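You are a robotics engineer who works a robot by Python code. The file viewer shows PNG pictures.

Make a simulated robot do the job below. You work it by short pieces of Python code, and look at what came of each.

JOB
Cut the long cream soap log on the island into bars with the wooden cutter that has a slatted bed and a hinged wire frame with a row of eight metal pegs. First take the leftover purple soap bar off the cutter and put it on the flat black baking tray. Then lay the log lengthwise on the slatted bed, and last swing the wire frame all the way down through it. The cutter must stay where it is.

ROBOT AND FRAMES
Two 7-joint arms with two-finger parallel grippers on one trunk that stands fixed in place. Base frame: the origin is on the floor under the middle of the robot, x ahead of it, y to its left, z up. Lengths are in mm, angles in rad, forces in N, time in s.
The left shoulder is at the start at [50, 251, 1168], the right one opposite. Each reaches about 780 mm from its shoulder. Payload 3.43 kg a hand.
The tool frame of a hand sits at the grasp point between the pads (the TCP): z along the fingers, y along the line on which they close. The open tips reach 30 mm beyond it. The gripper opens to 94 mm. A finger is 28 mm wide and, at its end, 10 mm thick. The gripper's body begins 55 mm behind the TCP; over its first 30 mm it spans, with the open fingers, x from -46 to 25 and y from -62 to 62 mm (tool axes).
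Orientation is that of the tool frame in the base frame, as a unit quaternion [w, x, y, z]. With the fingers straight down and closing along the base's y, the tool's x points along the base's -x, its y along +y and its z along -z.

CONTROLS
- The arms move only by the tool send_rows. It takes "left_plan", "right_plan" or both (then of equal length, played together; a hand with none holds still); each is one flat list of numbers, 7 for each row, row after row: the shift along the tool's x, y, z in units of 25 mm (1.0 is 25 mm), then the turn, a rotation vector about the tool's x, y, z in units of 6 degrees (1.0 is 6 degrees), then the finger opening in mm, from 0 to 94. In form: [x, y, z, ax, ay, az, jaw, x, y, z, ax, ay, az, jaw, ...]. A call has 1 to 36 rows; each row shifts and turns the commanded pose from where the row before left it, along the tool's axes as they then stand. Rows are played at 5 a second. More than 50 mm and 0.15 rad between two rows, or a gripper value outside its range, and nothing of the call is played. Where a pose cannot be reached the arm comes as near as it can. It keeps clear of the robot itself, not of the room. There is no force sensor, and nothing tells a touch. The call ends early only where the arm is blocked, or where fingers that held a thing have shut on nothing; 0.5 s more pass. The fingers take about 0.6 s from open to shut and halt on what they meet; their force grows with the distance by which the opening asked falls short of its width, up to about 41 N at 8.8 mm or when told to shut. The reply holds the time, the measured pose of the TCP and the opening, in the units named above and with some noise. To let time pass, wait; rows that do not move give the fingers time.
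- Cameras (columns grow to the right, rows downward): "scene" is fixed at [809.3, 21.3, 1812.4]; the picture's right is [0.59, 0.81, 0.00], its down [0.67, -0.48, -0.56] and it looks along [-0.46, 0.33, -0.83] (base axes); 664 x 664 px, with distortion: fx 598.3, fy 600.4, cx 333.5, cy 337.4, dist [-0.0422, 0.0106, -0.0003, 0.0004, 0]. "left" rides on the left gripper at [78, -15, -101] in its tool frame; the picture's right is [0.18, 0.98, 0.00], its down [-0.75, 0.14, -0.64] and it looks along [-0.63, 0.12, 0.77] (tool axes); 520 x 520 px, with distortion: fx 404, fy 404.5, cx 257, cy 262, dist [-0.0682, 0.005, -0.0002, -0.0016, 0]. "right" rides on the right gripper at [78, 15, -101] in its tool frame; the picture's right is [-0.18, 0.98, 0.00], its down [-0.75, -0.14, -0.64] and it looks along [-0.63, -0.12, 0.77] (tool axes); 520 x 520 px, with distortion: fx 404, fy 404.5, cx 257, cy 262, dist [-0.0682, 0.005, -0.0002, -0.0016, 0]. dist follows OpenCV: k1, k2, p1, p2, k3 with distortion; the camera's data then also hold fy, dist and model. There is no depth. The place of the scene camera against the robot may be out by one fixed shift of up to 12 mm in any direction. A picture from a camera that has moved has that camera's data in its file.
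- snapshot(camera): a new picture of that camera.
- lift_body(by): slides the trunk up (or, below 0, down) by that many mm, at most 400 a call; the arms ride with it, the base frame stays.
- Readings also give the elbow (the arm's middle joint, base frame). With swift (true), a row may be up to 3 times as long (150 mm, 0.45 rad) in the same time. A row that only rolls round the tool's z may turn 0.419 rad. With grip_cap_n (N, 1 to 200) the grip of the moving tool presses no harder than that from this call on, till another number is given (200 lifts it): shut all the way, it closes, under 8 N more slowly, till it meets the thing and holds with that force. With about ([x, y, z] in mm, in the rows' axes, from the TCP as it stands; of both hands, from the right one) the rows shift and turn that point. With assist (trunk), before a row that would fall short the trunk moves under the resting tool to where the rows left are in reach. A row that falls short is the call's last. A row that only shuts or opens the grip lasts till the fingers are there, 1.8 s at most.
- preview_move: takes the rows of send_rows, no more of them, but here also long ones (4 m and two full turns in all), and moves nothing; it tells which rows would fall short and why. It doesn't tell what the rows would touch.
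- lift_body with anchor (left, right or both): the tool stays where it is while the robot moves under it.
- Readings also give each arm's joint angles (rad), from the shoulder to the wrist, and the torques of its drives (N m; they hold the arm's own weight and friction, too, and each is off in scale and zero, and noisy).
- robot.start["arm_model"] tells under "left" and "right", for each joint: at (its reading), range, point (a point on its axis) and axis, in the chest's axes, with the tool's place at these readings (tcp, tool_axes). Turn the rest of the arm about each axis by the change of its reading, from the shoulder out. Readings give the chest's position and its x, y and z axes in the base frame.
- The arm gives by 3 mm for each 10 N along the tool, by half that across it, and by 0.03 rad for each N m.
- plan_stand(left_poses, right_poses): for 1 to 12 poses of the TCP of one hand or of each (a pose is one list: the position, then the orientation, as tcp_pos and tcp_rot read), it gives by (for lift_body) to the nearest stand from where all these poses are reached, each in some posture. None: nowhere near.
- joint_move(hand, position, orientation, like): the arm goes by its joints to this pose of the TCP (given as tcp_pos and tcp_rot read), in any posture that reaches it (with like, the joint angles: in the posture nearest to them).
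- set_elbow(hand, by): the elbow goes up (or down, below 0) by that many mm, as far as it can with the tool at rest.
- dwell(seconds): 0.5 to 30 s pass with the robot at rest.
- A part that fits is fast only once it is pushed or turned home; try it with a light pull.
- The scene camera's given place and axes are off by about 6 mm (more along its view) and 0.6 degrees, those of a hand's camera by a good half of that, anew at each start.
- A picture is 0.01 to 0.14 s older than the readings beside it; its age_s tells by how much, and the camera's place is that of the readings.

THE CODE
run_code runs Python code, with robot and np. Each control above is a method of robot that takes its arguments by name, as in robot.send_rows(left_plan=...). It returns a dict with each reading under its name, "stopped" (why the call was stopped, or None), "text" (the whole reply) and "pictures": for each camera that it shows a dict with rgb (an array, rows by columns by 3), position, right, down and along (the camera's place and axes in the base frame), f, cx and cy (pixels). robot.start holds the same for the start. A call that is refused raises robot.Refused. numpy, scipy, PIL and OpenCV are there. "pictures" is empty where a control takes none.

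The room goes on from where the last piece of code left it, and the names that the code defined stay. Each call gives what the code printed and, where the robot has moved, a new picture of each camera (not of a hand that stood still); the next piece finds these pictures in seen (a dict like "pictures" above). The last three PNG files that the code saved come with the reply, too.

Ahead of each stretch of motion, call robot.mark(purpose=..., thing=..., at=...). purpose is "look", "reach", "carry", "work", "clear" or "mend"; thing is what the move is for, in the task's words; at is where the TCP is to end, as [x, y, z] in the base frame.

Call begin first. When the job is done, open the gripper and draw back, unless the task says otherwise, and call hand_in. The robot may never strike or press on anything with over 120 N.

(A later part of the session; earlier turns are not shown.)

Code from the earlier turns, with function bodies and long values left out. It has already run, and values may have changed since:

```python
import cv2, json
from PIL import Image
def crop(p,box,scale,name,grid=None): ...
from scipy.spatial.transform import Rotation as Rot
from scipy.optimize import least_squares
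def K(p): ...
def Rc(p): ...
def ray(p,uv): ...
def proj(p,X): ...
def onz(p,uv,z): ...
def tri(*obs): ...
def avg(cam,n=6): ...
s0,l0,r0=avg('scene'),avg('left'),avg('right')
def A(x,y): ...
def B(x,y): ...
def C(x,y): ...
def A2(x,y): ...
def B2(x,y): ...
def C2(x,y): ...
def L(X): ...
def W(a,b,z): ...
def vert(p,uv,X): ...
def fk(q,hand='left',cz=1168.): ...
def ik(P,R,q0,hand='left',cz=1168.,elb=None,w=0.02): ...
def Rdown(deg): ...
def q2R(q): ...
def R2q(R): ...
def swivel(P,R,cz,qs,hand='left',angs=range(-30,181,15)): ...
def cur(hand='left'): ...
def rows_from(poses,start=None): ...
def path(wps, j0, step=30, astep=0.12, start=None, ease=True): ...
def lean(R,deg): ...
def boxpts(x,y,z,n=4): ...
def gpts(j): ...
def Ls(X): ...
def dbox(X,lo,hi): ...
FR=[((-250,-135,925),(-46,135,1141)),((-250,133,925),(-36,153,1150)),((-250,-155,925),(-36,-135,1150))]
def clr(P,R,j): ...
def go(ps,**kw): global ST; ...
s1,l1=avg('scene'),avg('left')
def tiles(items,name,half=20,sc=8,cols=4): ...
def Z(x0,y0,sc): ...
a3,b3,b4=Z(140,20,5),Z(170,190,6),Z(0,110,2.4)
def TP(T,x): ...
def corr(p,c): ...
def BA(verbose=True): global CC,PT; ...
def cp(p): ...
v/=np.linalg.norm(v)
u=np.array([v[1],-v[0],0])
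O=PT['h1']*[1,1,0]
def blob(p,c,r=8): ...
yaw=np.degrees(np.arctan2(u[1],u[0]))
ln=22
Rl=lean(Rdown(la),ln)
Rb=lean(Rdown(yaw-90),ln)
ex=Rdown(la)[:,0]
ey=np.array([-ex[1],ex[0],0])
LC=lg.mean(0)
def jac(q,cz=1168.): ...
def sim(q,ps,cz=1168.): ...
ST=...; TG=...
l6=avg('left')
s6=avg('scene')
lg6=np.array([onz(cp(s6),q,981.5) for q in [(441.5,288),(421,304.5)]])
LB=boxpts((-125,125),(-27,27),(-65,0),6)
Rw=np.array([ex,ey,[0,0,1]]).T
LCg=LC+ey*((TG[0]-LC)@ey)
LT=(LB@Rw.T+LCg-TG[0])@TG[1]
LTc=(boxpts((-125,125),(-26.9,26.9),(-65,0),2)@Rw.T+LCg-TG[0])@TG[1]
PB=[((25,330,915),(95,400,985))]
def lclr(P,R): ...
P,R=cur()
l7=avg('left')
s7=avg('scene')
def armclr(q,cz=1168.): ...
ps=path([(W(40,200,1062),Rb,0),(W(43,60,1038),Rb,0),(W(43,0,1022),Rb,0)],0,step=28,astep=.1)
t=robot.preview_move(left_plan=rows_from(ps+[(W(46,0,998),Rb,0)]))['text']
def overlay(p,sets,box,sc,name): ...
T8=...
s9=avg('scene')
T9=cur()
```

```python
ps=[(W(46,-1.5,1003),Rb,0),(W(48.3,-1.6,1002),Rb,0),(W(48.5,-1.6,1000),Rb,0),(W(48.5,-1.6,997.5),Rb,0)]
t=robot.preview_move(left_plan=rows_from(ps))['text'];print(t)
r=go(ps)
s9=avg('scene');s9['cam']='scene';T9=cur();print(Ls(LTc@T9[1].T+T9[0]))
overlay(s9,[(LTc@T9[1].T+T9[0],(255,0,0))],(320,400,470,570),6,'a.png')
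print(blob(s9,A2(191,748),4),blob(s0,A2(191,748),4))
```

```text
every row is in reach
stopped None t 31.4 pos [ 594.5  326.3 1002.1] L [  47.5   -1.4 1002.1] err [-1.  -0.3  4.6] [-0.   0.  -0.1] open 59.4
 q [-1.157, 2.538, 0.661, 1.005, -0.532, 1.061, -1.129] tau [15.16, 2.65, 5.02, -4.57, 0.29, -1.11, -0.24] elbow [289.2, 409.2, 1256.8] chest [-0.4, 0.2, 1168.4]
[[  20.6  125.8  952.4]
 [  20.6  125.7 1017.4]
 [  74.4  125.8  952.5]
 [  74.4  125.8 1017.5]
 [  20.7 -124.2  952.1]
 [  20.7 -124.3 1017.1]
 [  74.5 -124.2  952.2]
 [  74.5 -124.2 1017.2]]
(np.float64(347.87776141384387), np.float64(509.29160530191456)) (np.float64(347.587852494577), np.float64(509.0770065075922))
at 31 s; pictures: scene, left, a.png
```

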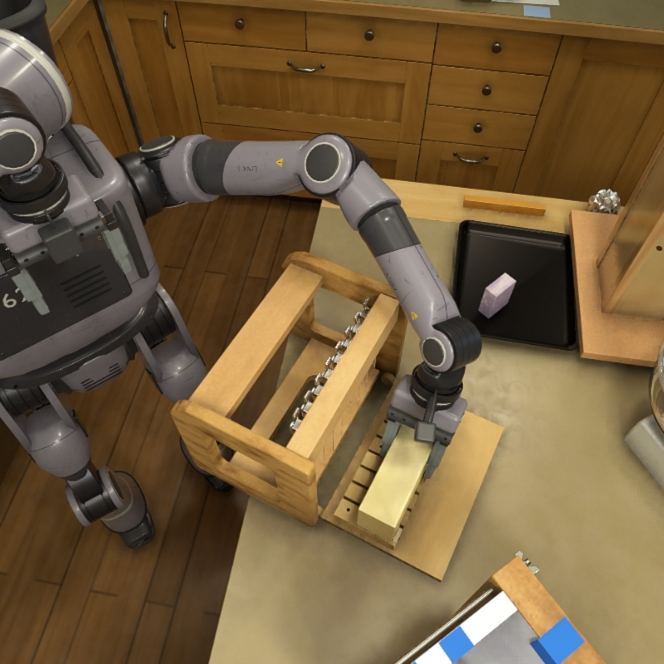

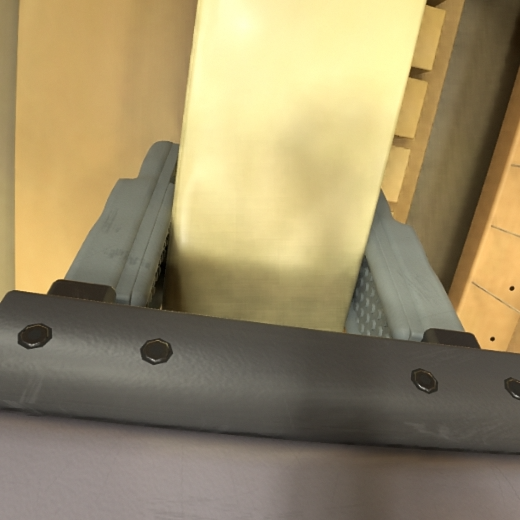

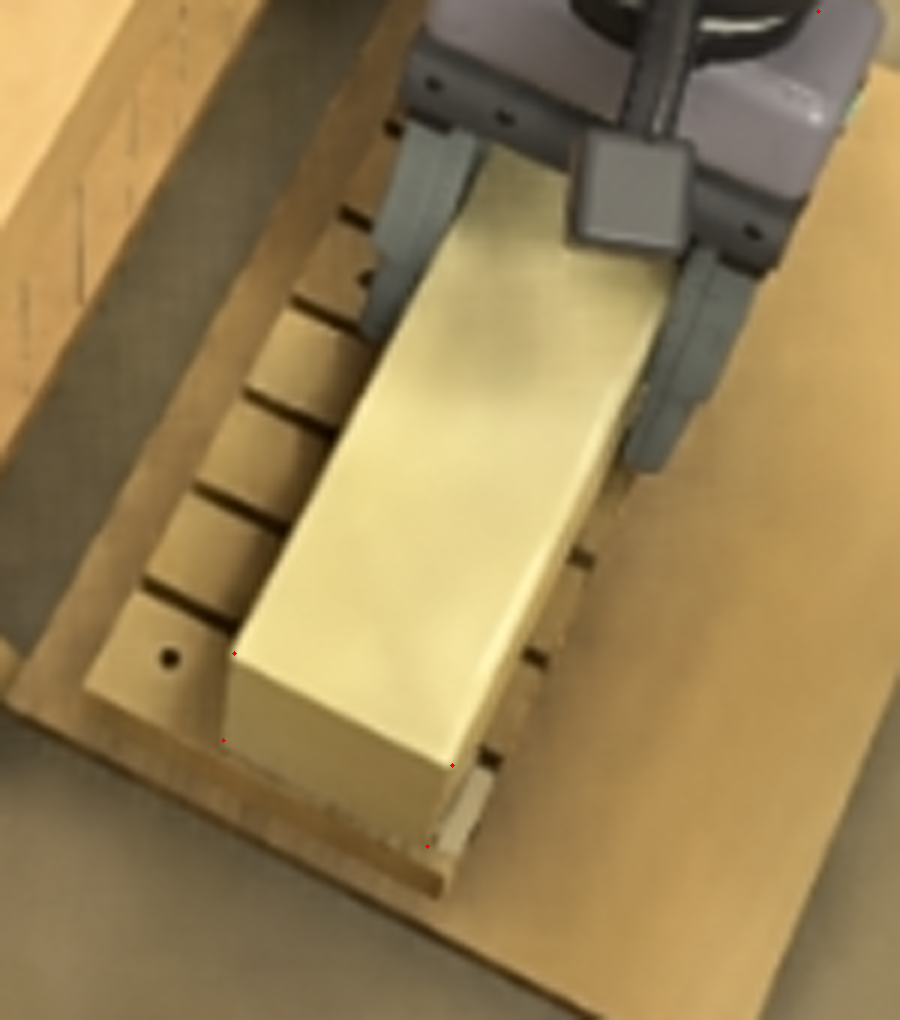

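```python
def onv(p,uv,vv):
    o,d=ray(cp(p),uv);t=(vv-(o-O)@v)/(d@v);return L(o+t*d)
za,zb=Z(160,380,6),Z(270,240,6)
print('thick',L(onz(cp(l0),C2(1045,618),1142)),L(onz(cp(l0),C2(1120,604),1142)))
print('right outer',[onv(s0,za(*q),-150) for q in [(62,200),(150,185),(878,560),(895,620),(905,720),(915,878),(225,515),(205,490)]])
print('right window',[onv(s0,za(*q),-150) for q in [(262,335),(665,535),(715,730),(345,535),(320,490)]])
print('right window inner',[onv(s0,za(*q),-133) for q in [(335,365),(372,462),(700,645),(680,545)]])
print('left inner',[onv(s0,zb(*q),133) for q in [(68,155),(110,110),(160,110),(820,368),(750,825),(295,285),(560,390),(228,400),(240,520),(265,555),(420,620),(115,560),(230,612)]])
print('left window outer',[onv(s0,zb(*q),150) for q in [(262,345),(268,487),(440,570)]])
print('hinge',L(tri((cp(s0),zb(703,838)),(cp(l1),b3(573,575)))[0]),[ (vv,onv(s0,zb(700,840),vv),onv(l1,b3(575,575),vv)) for vv in (118,122,126)])
crop(s7,(360,355,410,400),18,'a.png',5)
crop(l0,(270,60,370,320),4,'b.png',10)
crop(l7,(400,0,520,100),7,'c.png',10)
```

```text
thick [ -47.9  133.9 1142. ] [ -47.7  151.2 1142. ]
right outer [array([-252.6, -150. , 1089.3]), array([-218.9, -150. , 1127.8]), array([ -41.9, -150. , 1129.1]), array([ -39. , -150. , 1099.3]), array([ -38.6, -150. , 1038.2]), array([ -39.5, -150. ,  919.4]), array([-248.8, -150. ,  909.5]), array([-252.2, -150. ,  922.7])]
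right window [array([-202.6, -150. , 1069.6]), array([ -96.3, -150. , 1077.5]), array([ -94.1, -150. ,  954. ]), array([-202.8, -150. ,  950.4]), array([-205.2, -150. ,  976.9])]
right window inner [array([-204.2, -133. , 1018.5]), array([-204.3, -133. ,  959.6]), array([-108.6, -133. ,  952.8]), array([-108.2, -133. , 1019.3])]
left inner [array([-246.5,  133. , 1102.5]), array([-232.3,  133. , 1127.4]), array([-217.4,  133. , 1135.4]), array([ -38.6,  133. , 1140.4]), array([-36. , 133. , 930.5]), array([-179.9,  133. , 1088.3]), array([-104.2,  133. , 1091. ]), array([-201.8,  133. , 1025.7]), array([-199.9,  133. ,  970.2]), array([-192.,  133.,  958.]), array([-141.8,  133. ,  960. ]), array([-244.5,  133. ,  919.3]), array([-204.9,  133. ,  919.3])]
left window outer [array([-200.5,  150. , 1031.5]), array([-200.3,  150. ,  965.1]), array([-144.2,  150. ,  961.4])]
hinge [-46.2 124.  924.5] [(118, array([-45.2, 118. , 937.6]), array([-42.8, 118. , 932. ])), (122, array([-46.4, 122. , 930.4]), array([-45.7, 122. , 923.8])), (126, array([-47.7, 126. , 923.3]), array([-48.6, 126. , 915.7]))]
at 31 s; pictures: a.png, b.png, c.png
```

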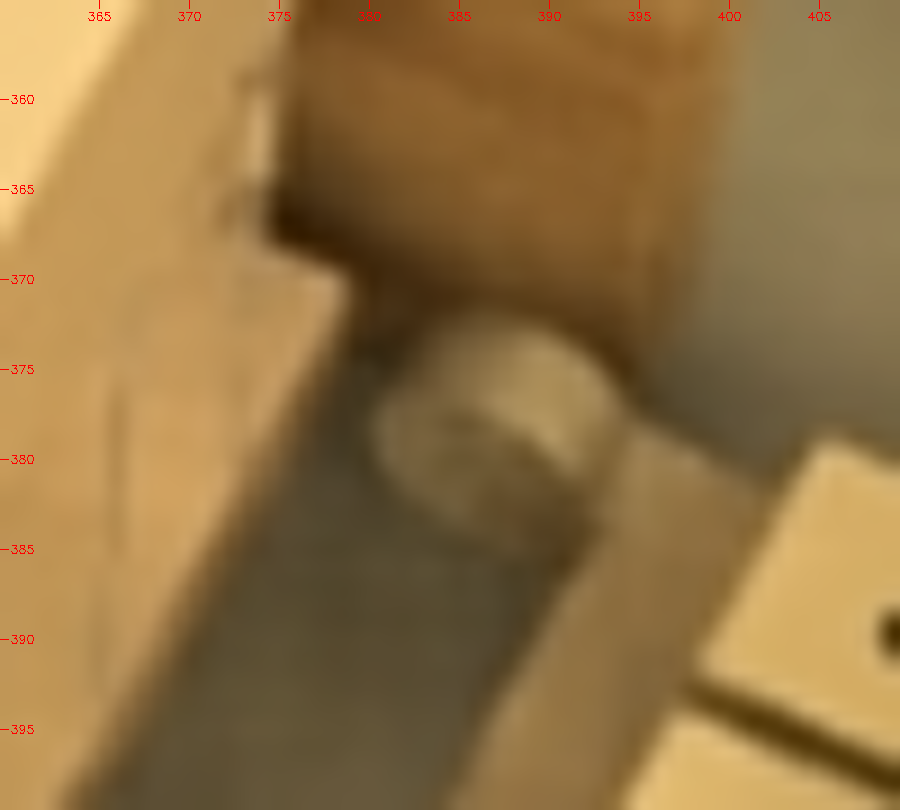

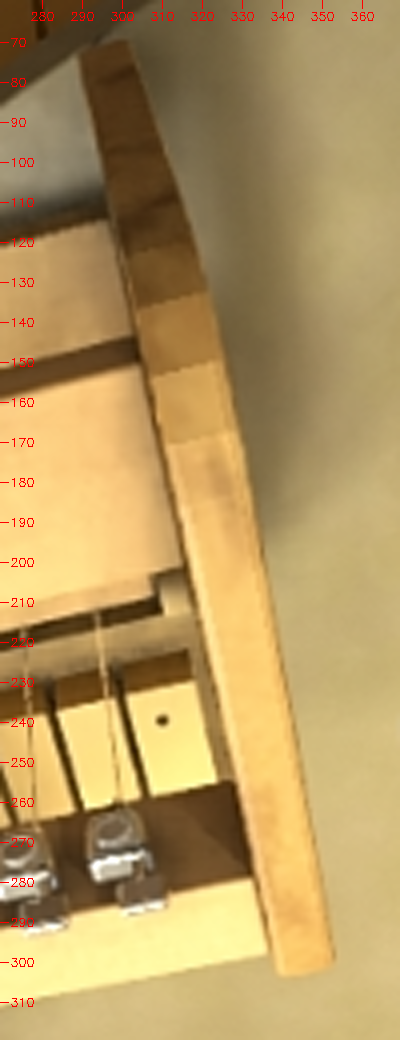

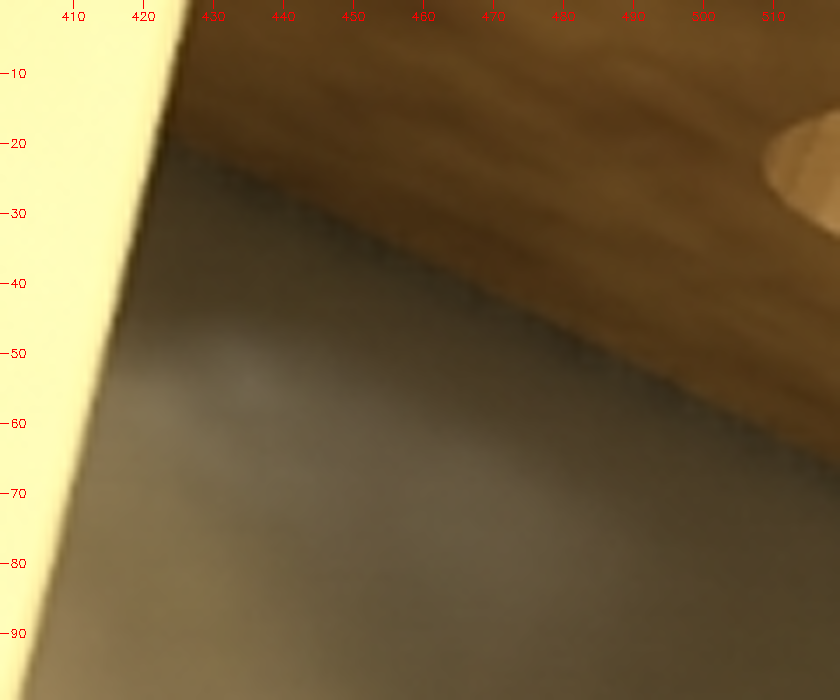

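```python
H=W(-46.5,0,926)
def swing(P,R,deg):
    Q=Rot.from_rotvec(v*np.radians(deg)).as_matrix();return H+Q@(np.array(P)-H),Q@R
beta=15
Rs=lean(Rdown(yaw-90),90+beta);Ps=W(-224,140,1058)
print(L(swing(Ps,Rs,90)[0]))
P,R=cur()
Rm=lambda a:lean(Rdown(yaw-90),a)
ps1=path([(P-62*R[:,2],Rb,78),(W(38,130,1078),Rm(30),78)],78,step=30,ease=False)
wp=[(P-62*R[:,2],Rb,78),(W(32,150,1085),Rm(34),78),(W(-40,222,1085),Rm(56),78),(W(-150,228,1068),Rm(86),78),(W(-224,215,1054),Rs,78)]
ps=path(wp,78,step=32,astep=.12)
qs=sim(ST['left_joint angles'],ps)
print(len(ps),[round(clr(*p)) for p in ps],[armclr(q) for q in qs])
rest=[(Ps,Rs,78)]+[swing(Ps,Rs,a)+(0,) for a in (15,30,45,60,75,93)]
print(robot.preview_move(left_plan=rows_from(ps+rest))['text'])
for p,q in zip(ps[::3]+rest,qs[::3]+sim(qs[-1],rest)): print(L(p[0]),np.round(q,2).tolist(),fk(q)[2][3],L(fk(q)[2][3]))
print('island edge',[onz(cp(s0),q,915) for q in [(325,186),(310,250),(248,498),(210,660)]])
```

```text
[  85.5  140.  1103.5]
19 [32, 32, 32, 30, 21, 17, 9, 1, 8, 28, 40, 45, 46, 45, 44, 43, 37, 32, 29] [66, 84, 100, 104, 112, 129, 148, 166, 187, 199, 207, 213, 218, 221, 224, 225, 226, 226, 226]
every row is in reach
[  47.8    1.  1014.6] [-1.13, 2.53, 0.66, 1.01, -0.53, 1.09, -1.13] [ 283.2  411.7 1261.8] [-194.   212.7 1261.8]
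[  47.5   46.5 1069.8] [-0.99, 2.42, 0.65, 1.03, -0.54, 1.2, -1.17] [ 251.8  439.6 1280.6] [-209.8  251.7 1280.6]
[  35.   144.1 1084.9] [-0.87, 2.13, 0.64, 1.1, -0.55, 1.29, -1.33] [ 189.1  496.7 1264.3] [-240.8  330.6 1264.3]
[ -25.6  213.1 1085. ] [-0.64, 1.68, 0.64, 1.31, -0.6, 1.38, -1.39] [  89.4  545.6 1194.2] [-308.7  418.5 1194.2]
[ -96.2  232.  1078.5] [-0.55, 1.23, 0.8, 1.54, -0.66, 1.47, -1.32] [  16.2  536.  1086.6] [-378.5  442.3 1086.6]
[-169.9  226.2 1064.4] [-0.6, 0.85, 0.87, 1.76, -0.55, 1.48, -1.36] [ -42.9  485.6 1008.8] [-453.8  423.1 1008.8]
[-224.  215. 1054.] [-0.63, 0.6, 0.85, 1.89, -0.46, 1.5, -1.41] [-79.5 432.1 969.4] [-510.4  391.3  969.4]
[-224.  140. 1058.] [-0.57, 0.59, 0.69, 2.07, -0.56, 1.27, -1.41] [-67.5 426.3 957.1] [-502.1  380.8  957.1]
[-183.8  140.  1099.4] [-0.55, 0.76, 0.71, 2.06, -0.47, 1.1, -1.11] [-44.9 465.4 983.6] [-464.5  405.9  983.6]
[-134.2  140.  1129.1] [-0.5, 0.96, 0.68, 1.96, -0.38, 0.97, -0.86] [ -13.8  501.7 1019.3] [-420.6  424.7 1019.3]
[ -78.7  140.  1144.8] [-0.41, 1.17, 0.56, 1.8, -0.25, 0.91, -0.67] [  22.4  528.8 1062.7] [-376.2  433.1 1062.7]
[ -20.9  140.  1145.7] [-0.13, 1.41, 0.15, 1.58, -0.0, 0.9, -0.6] [  63.6  545.3 1120.9] [-331.9  429.6 1120.9]
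[  35.1  140.  1131.6] [0.58, 1.29, -0.45, 1.31, -0.24, 0.99, -0.2] [ 114.7  534.6 1101.5] [-290.9  397.5 1101.5]
[  94.6  140.  1096.3] [0.93, 1.07, -0.66, 0.89, -0.48, 1.18, 0.13] [ 182.7  506.2 1088.8] [-242.3  341.9 1088.8]
island edge [array([ -5.7, 596.4, 915. ]), array([128.4, 464.3, 915. ]), array([488.9,  99.9, 915. ]), array([649.1, -58. , 915. ])]
at 31 s; pictures: scene
```

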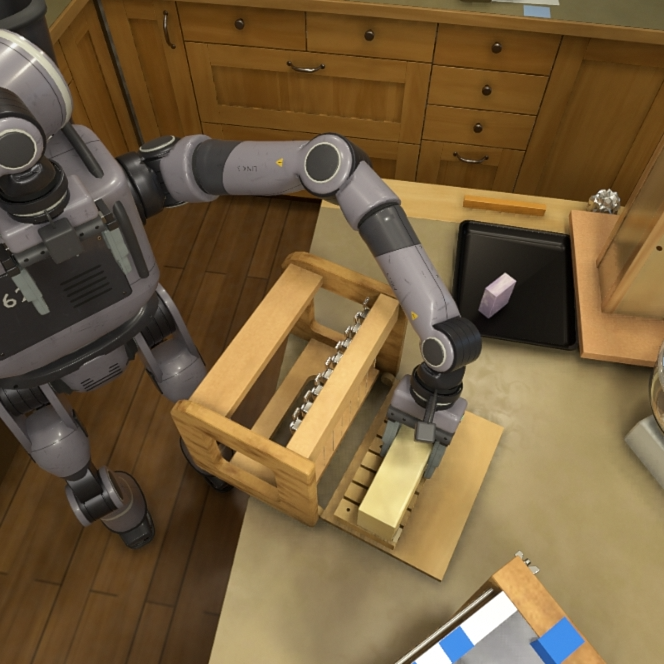

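```python
P,R=cur()
wp=[(P-62*R[:,2],Rb,78),(W(46,170,1088),Rm(34),78),(W(-30,235,1088),Rm(55),78),(W(-150,232,1072),Rm(80),78),(W(-224,215,1060),Rm(96),78)]
ps=path(wp,78,step=32,astep=.12)
qs=sim(ST['left_joint angles'],ps)
cl=[round(clr(*p)) for p in ps];print(len(ps),cl,[armclr(q) for q in qs])
print([round(dbox(Ls(gpts(78)@p[1].T+p[0]),(20,-125,950),(75,126,1017))) for p in ps])
t=robot.preview_move(left_plan=rows_from(ps+rest))['text'];print(t)
if t.startswith('every') and min(cl)>12:
    robot.mark(purpose='clear',thing='cream soap log',at=list(P))
    ST=robot.send_rows(left_plan=[0,0,0,0,0,0,78]);print(ST['left_opening'],L(ST['left_tcp_pos']))
    robot.mark(purpose='reach',thing='wire frame',at=list(Ps))
    r=go(ps)
```

```text
18 [32, 32, 32, 30, 27, 29, 28, 22, 16, 36, 51, 56, 54, 50, 46, 41, 34, 31] [66, 85, 100, 105, 115, 135, 150, 161, 177, 192, 203, 211, 218, 222, 225, 226, 226, 226]
[11, 11, 16, 23, 29, 34, 45, 58, 72, 89, 102, 109, 117, 131, 151, 174, 192, 200]
every row is in reach
78.3 [ 49.4  -2.2 997.9]
stopped None t 37.0 pos [ 253.6  402.8 1057.4] L [-224.5  217.9 1057.4] err [-1.7  2.4 -2.6] [-0.2  0.4  0.1] open 78.3
 q [-0.661, 0.642, 0.934, 1.929, -0.55, 1.506, -1.34] tau [0.12, 7.85, 4.22, 2.67, 1.17, -0.17, -0.03] elbow [-80.0, 445.9, 982.3] chest [-0.0, 0.3, 1168.7]
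at 37 s; pictures: scene, left
```

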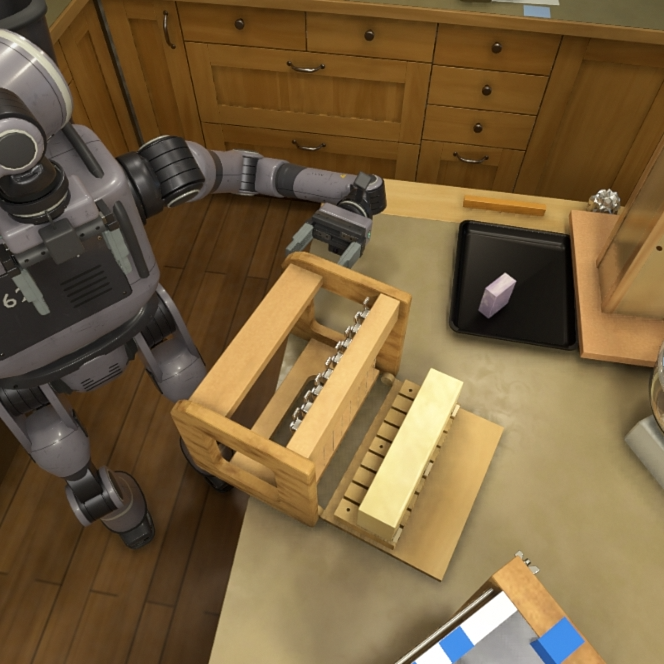

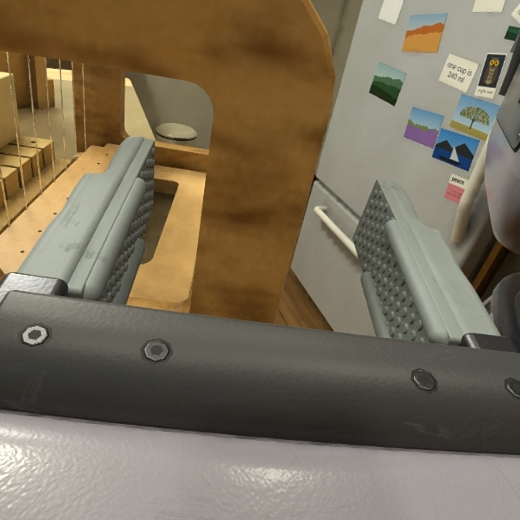

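```python
l10=avg('left');l10['cam']='left';s10=avg('scene');s10['cam']='scene';T10=cur()
crop(l10,(0,0,400,330),3,'a.png',20)
for q in [(2,50),(100,64),(185,80),(205,91),(214,112),(208,165),(200,235),(191,310),(335,80),(320,155),(300,232),(276,320),(328,35)]: print(q,onv(l10,q,151))
crop(s10,(320,350,520,590),4,'b.png',20)
print([L(onz(cp(s10),q,1016)) for q in [(431.5,368.5),(463.5,381),(395,527.5),(358,508)]],blob(s10,A2(191,748),4),blob(s10,A2(502,151),4),blob(s0,A2(502,151),4))
```

```text
(2, 50) [-117.2  151.  1088.9]
(100, 64) [-155.1  151.  1089.4]
(185, 80) [-188.4  151.  1088.8]
(205, 91) [-196.7  151.  1086. ]
(214, 112) [-201.3  151.  1078.4]
(208, 165) [-201.6  151.  1055.3]
(200, 235) [-201.8  151.  1019.3]
(191, 310) [-201.7  151.   970.9]
(335, 80) [-247.3  151.  1099.4]
(320, 155) [-249.3  151.  1068.3]
(300, 232) [-249.7  151.  1029.1]
(276, 320) [-249.8  151.   971.2]
(328, 35) [-240.2  151.  1114.7]
[array([  22.3,  124.9, 1016. ]), array([  74.2,  127.4, 1016. ]), array([  74.6, -124.3, 1016. ]), array([  19.6, -123.8, 1016. ])] (np.float64(347.88148667601683), np.float64(509.2938288920056)) (np.float64(410.03601895734596), np.float64(389.8767772511848)) (np.float64(409.9905787348587), np.float64(389.7590847913863))
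at 37 s; pictures: a.png, b.png
```

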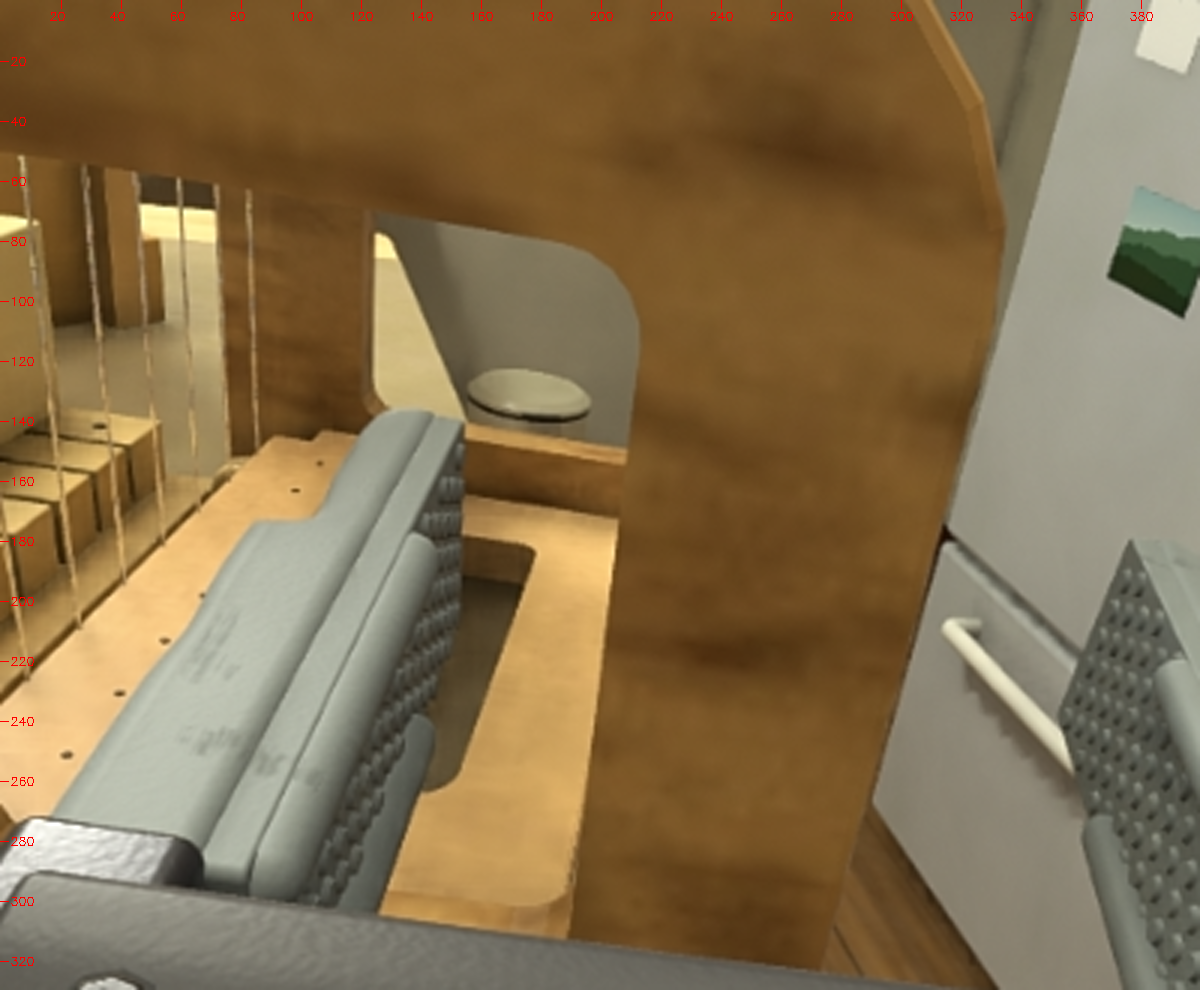

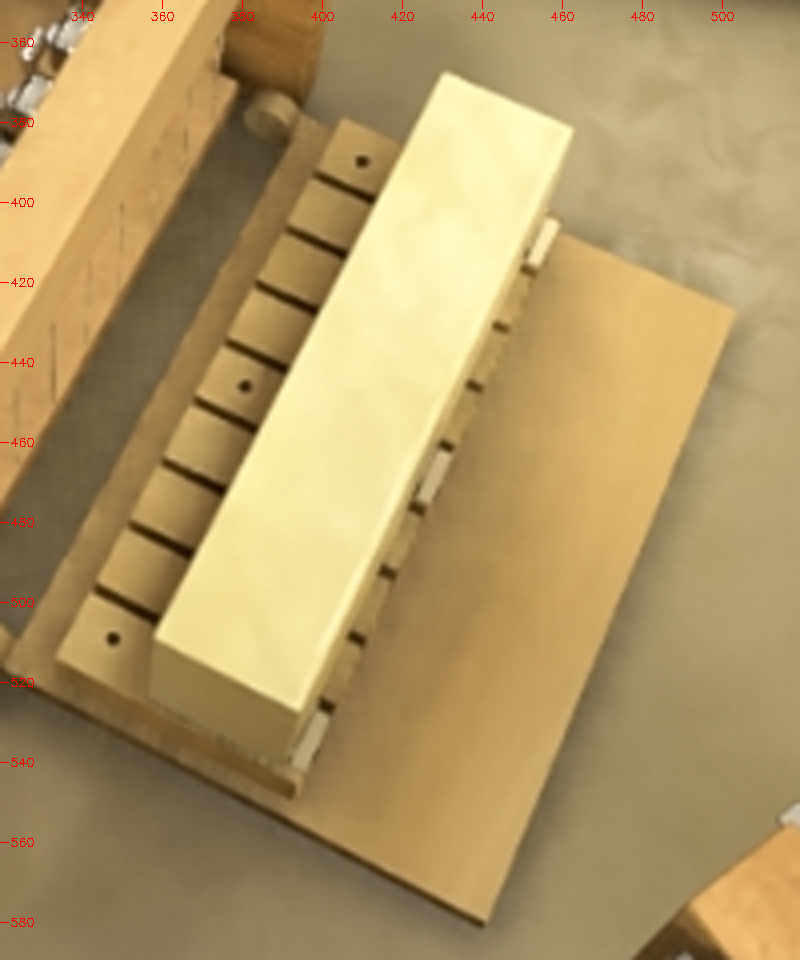

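```python
Ps=W(-225.6,137,1056)
def shift(p,ref,c,r=9,s=12):
    x,y=int(round(c[0])),int(round(c[1]));g=lambda a:cv2.resize(a.astype(np.float32).mean(2),None,fx=4,fy=4,interpolation=cv2.INTER_CUBIC)
    m=cv2.matchTemplate(g(p['rgb'][y-r-s:y+r+s+1,x-r-s:x+r+s+1]),g(ref['rgb'][y-r:y+r+1,x-r:x+r+1]),cv2.TM_CCOEFF_NORMED);_,sc,_,l=cv2.minMaxLoc(m)
    return np.array(l)/4-s,sc
def moved(n=3):
    p=avg('scene',n);p['cam']='scene';out=[]
    for c in [A2(657,1102),A2(971,340)]:
        d,sc=shift(p,s0,c);out.append((L(onz(cp(p),np.array(c)+d,921))-L(onz(cp(p),c,921)))[:2]);print('  base corner shift',out[-1],round(sc,2))
    return p,np.abs(out).max()
moved()
ps=path([(W(-225.6,171,1056),Rm(103),76)],78,step=22,ease=False)
r=go(ps);p,m=moved();d,sc=shift(p,s0,zb(775,368));print(d,sc)
if m<2 and np.abs(d).max()<1 and not r['stopped']:
    r=go(path([(Ps,Rs,72)],76,step=14,ease=False));p,m=moved()
```

```text
base corner shift [-0.3 -0.2] 1.0
  base corner shift [0. 0.] 1.0
stopped None t 38.2 pos [ 274.9  358.4 1057.1] L [-225.   168.6 1057.1] err [ 1.6 -1.9  1.1] [ 0.2 -0.4  0.1] open 75.3
 q [-0.583, 0.571, 0.785, 2.025, -0.569, 1.375, -1.36] tau [0.54, 7.0, 4.01, 3.25, 1.12, -0.17, 0.06] elbow [-73.9, 424.0, 955.4] chest [-0.0, 0.3, 1168.7]
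  base corner shift [-0.3 -0.2] 1.0
  base corner shift [0. 0.] 1.0
[0.8 0.2] 0.9863960146903992
stopped None t 39.2 pos [ 288.   327.9 1056. ] L [-226.7  135.5 1056. ] err [-0.3 -1.9  0. ] [ 0.2 -0.1 -0.2] open 72.5
 q [-0.541, 0.539, 0.688, 2.082, -0.607, 1.292, -1.368] tau [0.75, 5.69, 3.33, 3.72, 0.97, -0.27, 0.03] elbow [-68.9, 412.0, 946.3] chest [-0.0, 0.2, 1168.7]
  base corner shift [-0.3 -0.2] 1.0
  base corner shift [0. 0.] 1.0
at 39 s; pictures: scene, left
```

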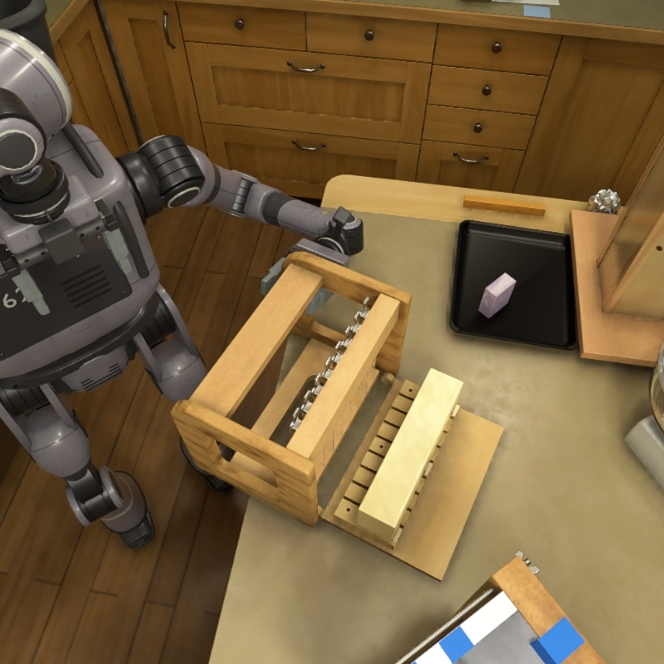

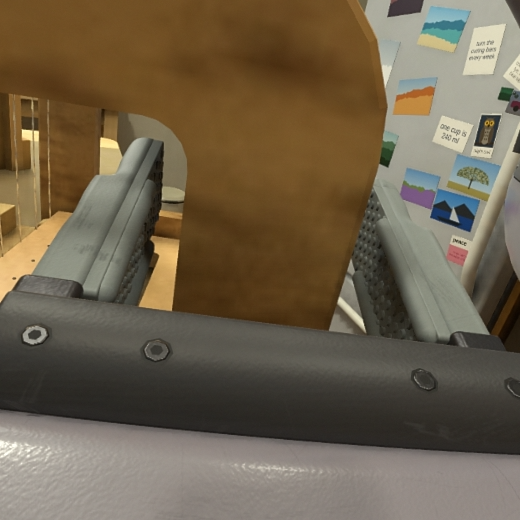

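```python
ST=robot.send_rows(left_plan=[0,0,0,0,0,0,0]);print(ST['left_opening'],L(ST['left_tcp_pos']),ST['left_joint torques'])
G0=cur();CMD=G0
lg0=avg('left',3);lg0['cam']='left'
def arc(angs,pre):
    global CMD,ST
    ps=[]
    for a,d in zip(angs,np.broadcast_to(pre,len(angs))):
        p,r=swing(*G0,a);ps.append((p-[0,0,d],r,0))
    rows=rows_from(ps,CMD);t=robot.preview_move(left_plan=rows)['text'];print(t)
    if not t.startswith('every'): return
    r=robot.send_rows(left_plan=rows);ST=r;CMD=ps[-1][:2];P,R=cur()
    a=L(P)-L(H);b=L(G0[0])-L(H)
    rv=np.degrees(Rot.from_matrix(R@G0[1].T).as_rotvec())
    print('stopped',r['stopped'],'L',L(P),'err',L(P)-L(CMD[0]),'pos angle',round(np.degrees(np.arctan2(a[0],a[2])-np.arctan2(b[0],b[2])),1),'dr',round(np.hypot(a[0],a[2])-np.hypot(b[0],b[2]),1),'rot',np.array([rv@u,rv@v,rv[2]]),'open',r['left_opening'])
    print(' q',r['left_joint angles'],'tau',r['left_joint torques'],'elbow',r['left_elbow'])
    return moved()
if 44<ST['left_opening']<58:
    robot.mark(purpose='work',thing='wire frame',at=list(swing(*G0,90)[0]))
    an=[1,3,6,9.5,13,16.5,20,23.5,27,30.5,34,37,39.5,41]
    out=arc(an,np.linspace(0,1.5,len(an)))
```

```text
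53.3 [-226.8  135.6 1055.9] [1.04, 6.46, 3.49, 3.49, 1.03, -0.19, 0.02]
every row is in reach
stopped None L [ -96.7  136.1 1142.5] err [0.7 0.5 1.7] pos angle 41.2 dr 0.0 rot [-0.  41.2  0.1] open 53.3
 q [-0.398, 1.068, 0.597, 1.866, -0.363, 0.918, -0.651] tau [2.6, 8.94, 3.44, 0.49, 0.03, -0.44, -0.19] elbow [13.2, 517.4, 1040.4]
  base corner shift [-0.3 -0.2] 0.99
  base corner shift [ 0.1 -0.4] 0.99
at 44 s; pictures: scene, left
```

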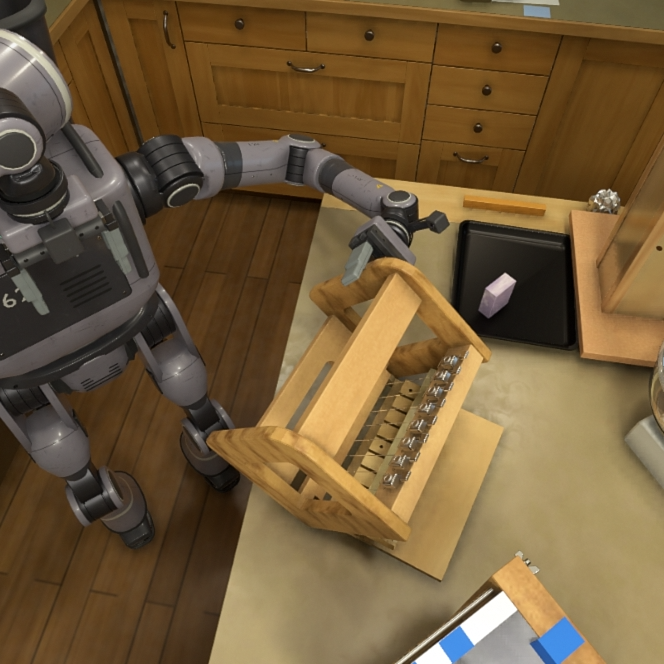

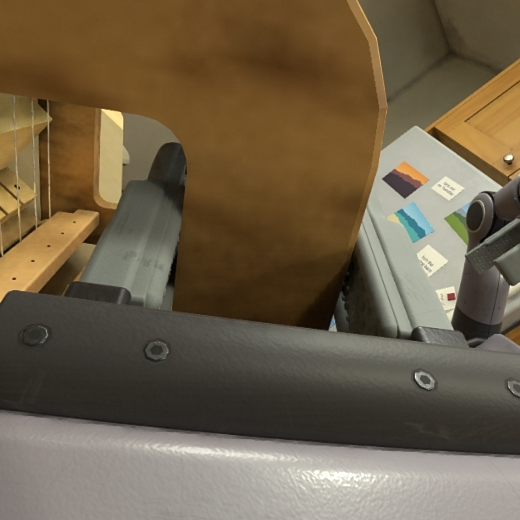

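```python
an=np.arange(42.5,53.1,1.5)
out=arc(an,np.minimum(np.linspace(2.5,6,len(an)),4))
```

```text
every row is in reach
stopped None L [ -53.9  137.7 1149.3] err [-2.7  2.1  5.2] pos angle 52.3 dr 1.2 rot [ 0.  51.8 -0.4] open 53.3
 q [-0.278, 1.241, 0.415, 1.707, -0.222, 0.899, -0.569] tau [2.01, 9.55, 2.93, -1.27, -0.35, -1.79, 0.35] elbow [42.7, 535.0, 1077.9]
  base corner shift [ 0.4 -0.9] 0.98
  base corner shift [ 1.5 -0.7] 0.97
at 46 s; pictures: scene, left
```

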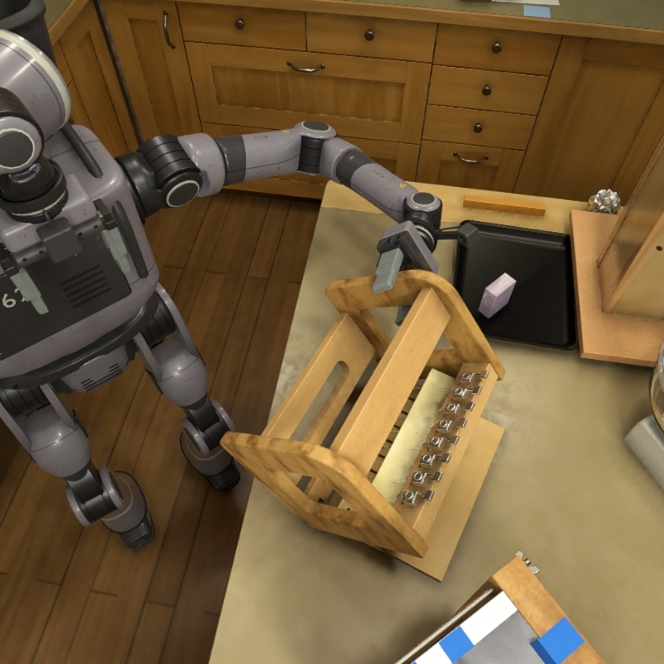

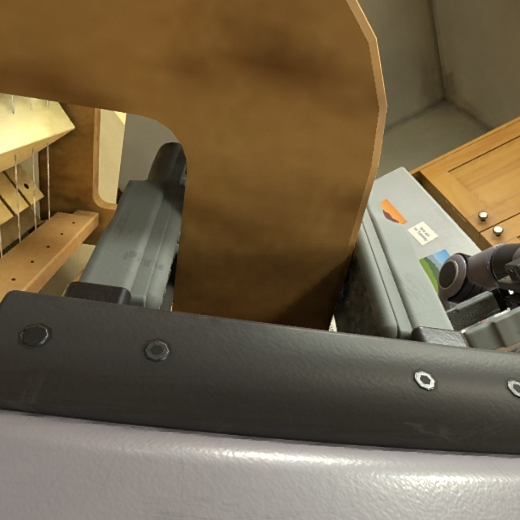

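```python
def arc(angs,pre,lead=0):
    global CMD,ST
    ps=[]
    for a,d,l in zip(angs,np.broadcast_to(pre,len(angs)),np.broadcast_to(lead,len(angs))):
        ps.append((swing(*G0,a)[0]-[0,0,d],swing(*G0,a+l)[1],0))
    rows=rows_from(ps,CMD);t=robot.preview_move(left_plan=rows)['text'];print(t)
    if not t.startswith('every'): return
    r=robot.send_rows(left_plan=rows);ST=r;CMD=ps[-1][:2];P,R=cur()
    a=L(P)-L(H);b=L(G0[0])-L(H)
    rv=np.degrees(Rot.from_matrix(R@G0[1].T).as_rotvec())
    print('stopped',r['stopped'],'L',L(P),'err',L(P)-L(CMD[0]),'pos angle',round(np.degrees(np.arctan2(a[0],a[2])-np.arctan2(b[0],b[2])),1),'dr',round(np.hypot(a[0],a[2])-np.hypot(b[0],b[2]),1),'rot',np.array([rv@u,rv@v,rv[2]]),'open',r['left_opening'])
    print(' q',r['left_joint angles'],'tau',r['left_joint torques'],'elbow',r['left_elbow'])
    return moved()
an=np.arange(54,61.1,1.4)
out=arc(an,[6,7,7,7,7,7],[1,1.5,2,2,2,2])
crop(out[0],(210,260,530,590),3,'a.png',20)
```

```text
every row is in reach
stopped None L [ -23.1  137.8 1148.2] err [-2.8  2.2  8.6] pos angle 60.2 dr 1.2 rot [-0.3 59.1 -1. ] open 53.9
 q [-0.03, 1.339, 0.115, 1.573, -0.115, 0.923, -0.522] tau [-0.53, 9.02, -0.23, -1.46, -0.65, -2.23, 1.47] elbow [68.7, 541.3, 1102.5]
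  base corner shift [ 4.  -5.1] 0.98
  base corner shift [12.9 -6.3] 0.7
at 47 s; pictures: scene, left, a.png
```

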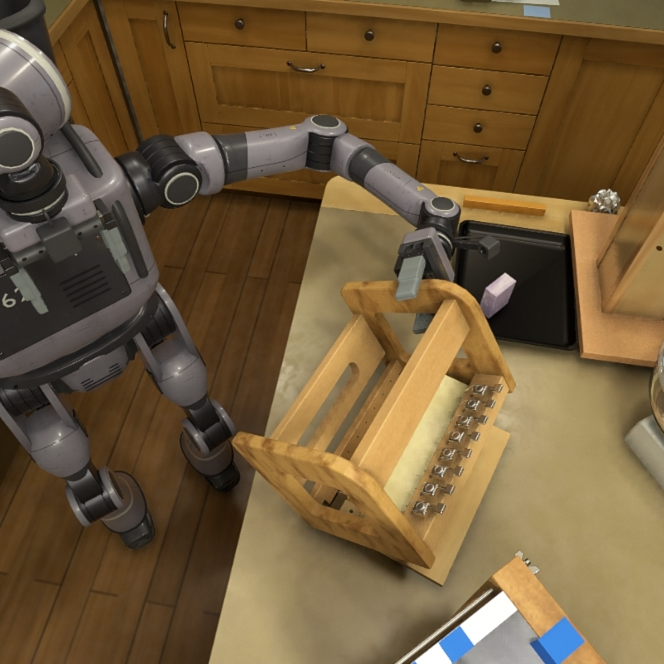

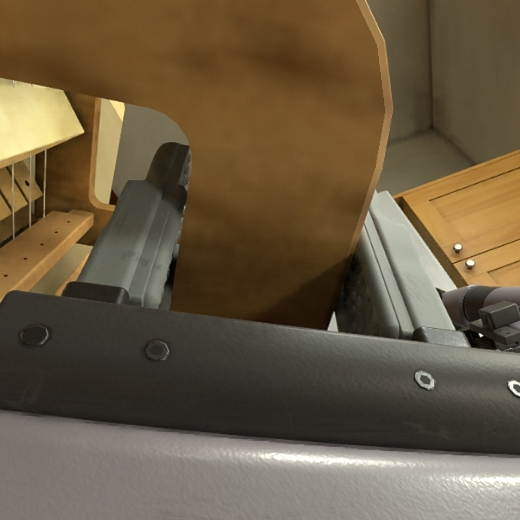

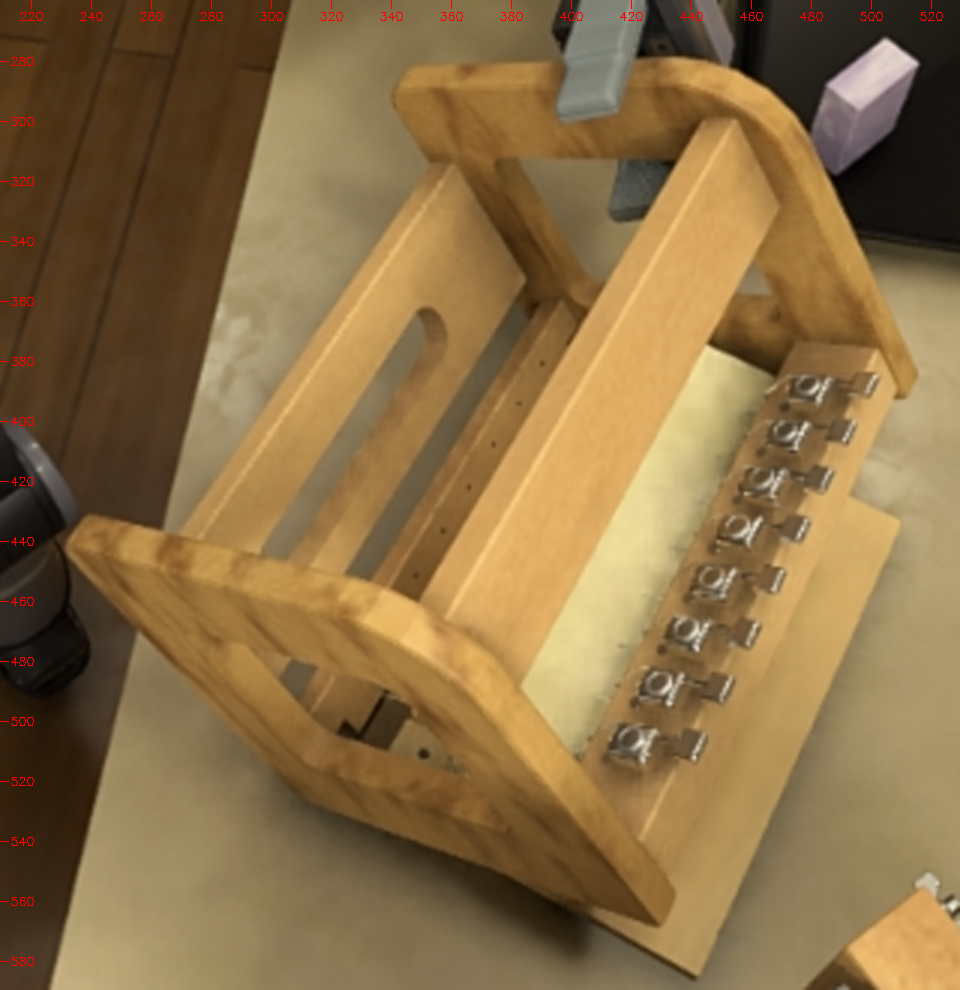

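```python
free=[([0.255,2.543,0.602,1.681,-0.346,2.011,-2.52],[1.55,3.62,1.79,-3.9,0.06,0.01,0.01]),
([-0.895,2.515,0.681,1.145,-0.784,1.257,-0.564],[12.93,3.22,4.27,-2.73,0.11,-0.25,-0.01]),
([-1.103,2.571,0.67,1.1,-0.784,1.077,-0.6],[13.62,1.88,4.01,-3.06,0.15,-0.19,-0.05]),
([-0.834,1.979,0.363,0.958,-0.969,1.14,-0.375],[8.78,8.83,4.26,-2.47,0.03,-0.35,0.05]),
([-0.634,1.941,0.293,1.03,-1.045,1.218,-0.337],[7.14,11.46,5.02,-2.43,0.18,-0.19,-0.04]),
([-0.719,0.909,1.325,2.253,-1.77,1.861,0.155],[-0.06,7.31,4.13,0.8,-0.05,-0.53,-0.06]),
([-0.775,0.878,1.079,2.183,-1.93,1.588,0.119],[0.13,6.7,5.18,1.97,-0.08,-0.47,0.0]),
([-0.661,0.642,0.934,1.929,-0.55,1.506,-1.34],[0.12,7.85,4.22,2.67,1.17,-0.17,-0.03]),
([-0.583,0.571,0.785,2.025,-0.569,1.375,-1.36],[0.54,7.0,4.01,3.25,1.12,-0.17,0.06]),
([-0.541,0.539,0.688,2.082,-0.607,1.292,-1.368],[0.75,5.69,3.33,3.72,0.97,-0.27,0.03])]
def greg(q):
    q=np.array(q,float);f=lambda q:(lambda o:np.array([o[2][3][2],o[2][5][2],o[0][2]]))(fk(q))
    return np.array([(f(q+1e-5*np.eye(7)[i])-f(q))/1e-2 for i in range(7)])
Ag=np.vstack([greg(q) for q,t in free]);bg=np.concatenate([t for q,t in free]);sig=np.array([.8,.8,.5,.5,.12,.12,.08]);wt=np.tile(1/sig,len(free))
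mg=np.linalg.lstsq(Ag*wt[:,None],bg*wt,rcond=None)[0];res=(bg-Ag@mg).reshape(-1,7);off=res.mean(0);print(mg,np.round(off,2).tolist(),np.round(res.std(0),2).tolist())
def wrench(q,t):
    e=np.array(t)-greg(q)@mg-off;w=np.linalg.lstsq(jac(np.array(q,float)).T/sig[:,None],e/sig,rcond=None)[0]
    return np.array([w[:3]@u,w[:3]@v,w[2]]),np.array([w[3:]@u,w[3:]@v,w[5]])
print(wrench([-0.398,1.068,0.597,1.866,-0.363,0.918,-0.651],[2.6,8.94,3.44,0.49,0.03,-0.44,-0.19]))
print(wrench([-0.278,1.241,0.415,1.707,-0.222,0.899,-0.569],[2.01,9.55,2.93,-1.27,-0.35,-1.79,0.35]))
print(wrench(ST['left_joint angles'],ST['left_joint torques']))
print('log',wrench([-1.138,2.501,0.747,1.021,-0.628,1.114,-1.072],[18.23,2.93,6.53,-4.28,0.93,-0.56,0.0]))
p=out[0];zc=Z(210,260,3)
def fitpose(p,base,frame):
    def f(x):
        Q=Rot.from_rotvec([0,0,np.radians(x[2])]).as_matrix();T=lambda X:O+Q@(X-O)+x[0]*u+x[1]*v
        e=[proj(cp(p),T(X))[0]-q for X,q in base]+[proj(cp(p),T(swing(X,np.eye(3),x[3])[0]))[0]-q for X,q in frame]
        return np.concatenate(e)
    s=least_squares(f,[0,0,0,60.]);return s.x,s.fun
BP=[onz(cp(s0),A2(657,1102),921),onz(cp(s0),A2(971,340),921),onz(cp(s0),A2(191,748),951)]
print(fitpose(p,[(BP[0],zc(698,974)),(BP[1],zc(901,521)),(BP[2],blob(p,zc(424,754),3))],[(PT['tb0'],zc(736,119)),(PT['tb1'],zc(779,206)),(PT['pg1'],zc(878,348))]))
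```

```text
[22.2 11.3  6.2] [-0.17, 0.1, 0.12, 0.1, 0.01, -0.01, -0.0] [0.37, 0.49, 0.17, 0.2, 0.05, 0.07, 0.04]
(array([ 8.4, -2. , -6.4]), array([-0.3, -0.5, -1.1]))
(array([ 9.1, -2.8, -7.2]), array([0.2, 0.4, 0.2]))
(array([  5.7,  -4.3, -11.9]), array([0.4, 1.8, 1.1]))
log (array([ 1.9, -0.7,  7.5]), array([-0.1,  0.3, -0.1]))
(array([ 8.3,  0.5, -1.8, 56.8]), array([ 0.2,  0.1,  0.2, -0.1,  0. , -0.7, -1. , -0.2,  0.9,  1.1, -0.3,
       -0.2]))
at 47 s; pictures: none, as the robot has not moved
```

```python
H0,G00=H.copy(),G0
def framepose(a,x,pre=0,lead=0):
    Q=Rot.from_rotvec([0,0,np.radians(x[2])]).as_matrix()
    return O+Q@(swing(*G0,a)[0]-O)+x[0]*u+x[1]*v-[0,0,pre],Q@swing(*G0,a+lead)[1],0
XC=np.array([8.3,0.5,-1.8])
print(L(framepose(56.8,XC)[0]),L(cur()[0]),L(CMD[0]))
def cmd(ps):
    global CMD,ST
    rows=rows_from(ps,CMD);t=robot.preview_move(left_plan=rows)['text'];print(t)
    if not t.startswith('every'): return
    r=robot.send_rows(left_plan=rows);ST=r;CMD=ps[-1][:2];P,R=cur()
    rv=np.degrees(Rot.from_matrix(R@G0[1].T).as_rotvec())
    print('stopped',r['stopped'],'L',L(P),'err',L(P)-L(CMD[0]),'rot',np.array([rv@u,rv@v,rv[2]]),'open',r['left_opening'])
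    print(' q',r['left_joint angles'],'tau',r['left_joint torques'],'elbow',r['left_elbow'],wrench(r['left_joint angles'],r['left_joint torques']))
    return moved()
out=cmd([framepose(57,XC,13,6),framepose(57,XC,18,6),framepose(58,XC,20,5.5),framepose(59,XC,20,5),framepose(60,XC,20,5)])
```

```text
[ -23.9  137.2 1148. ] [ -23.1  137.8 1148.2] [ -20.3  135.6 1139.6]
every row is in reach
stopped None L [ -18.4  136.5 1146.8] err [-6.8 -0.3 19.7] rot [ 0.4 61.2 -2.3] open 54.5
 q [0.115, 1.337, -0.023, 1.515, -0.129, 0.962, -0.475] tau [-7.08, 5.24, -7.25, -4.4, -3.82, -2.71, 1.22] elbow [76.7, 542.7, 1101.5] (array([ 20.6,  -6.1, -29.9]), array([ 0.5,  1.2, -1.1]))
  base corner shift [ 4.5 -5.3] 0.98
  base corner shift [12.9 -6.3] 0.71
at 48 s; pictures: scene, left
```

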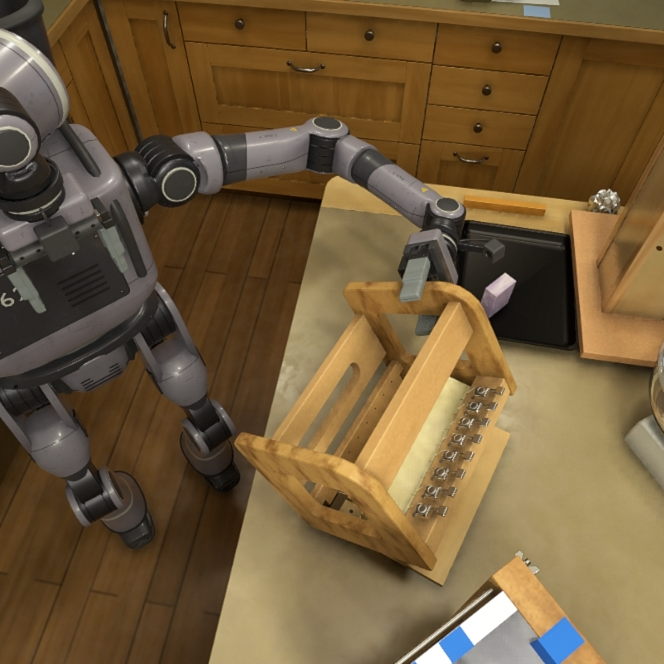

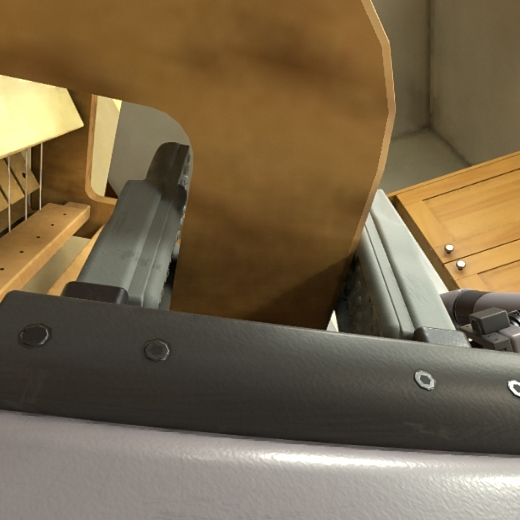

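```python
sref=out[0]
def track(p,prev):
    # base corners against the picture taken after the slide
    b=[]
    for X,c in zip(BP[:2],[zc(698,974),zc(901,521)]):
        d,sc=shift(p,sref,c,r=6);b.append((np.round(d,1).tolist(),round(sc,2)))
    return b
out=cmd([framepose(a,XC,d,l) for a,d,l in zip([61,62.2,63.4,64.6,65.8,67],[23,24,24,24,24,24],[4.5,4,4,3.5,3.5,3.5])])
print(track(out[0],None))
crop(out[0],(210,260,530,590),3,'a.png',20)
```

```text
every row is in reach
stopped None L [   6.9  136.2 1145.2] err [-8.3  0.3 26.5] rot [ 0.8 67.2 -2.7] open 54.5
 q [0.4, 1.274, -0.234, 1.384, -0.248, 1.018, -0.298] tau [-10.04, 3.01, -10.7, -5.45, -5.81, -2.03, 0.85] elbow [102.5, 533.9, 1088.9] (array([ 24.3,  -5.2, -37.8]), array([ 0.9,  0.8, -1.9]))
  base corner shift [ 6.2 -6.7] 0.87
  base corner shift [16.6 -7.3] 0.78
[([0.2, 1.2], 0.99), ([2.0, 1.5], 0.86)]
at 50 s; pictures: scene, left, a.png
```

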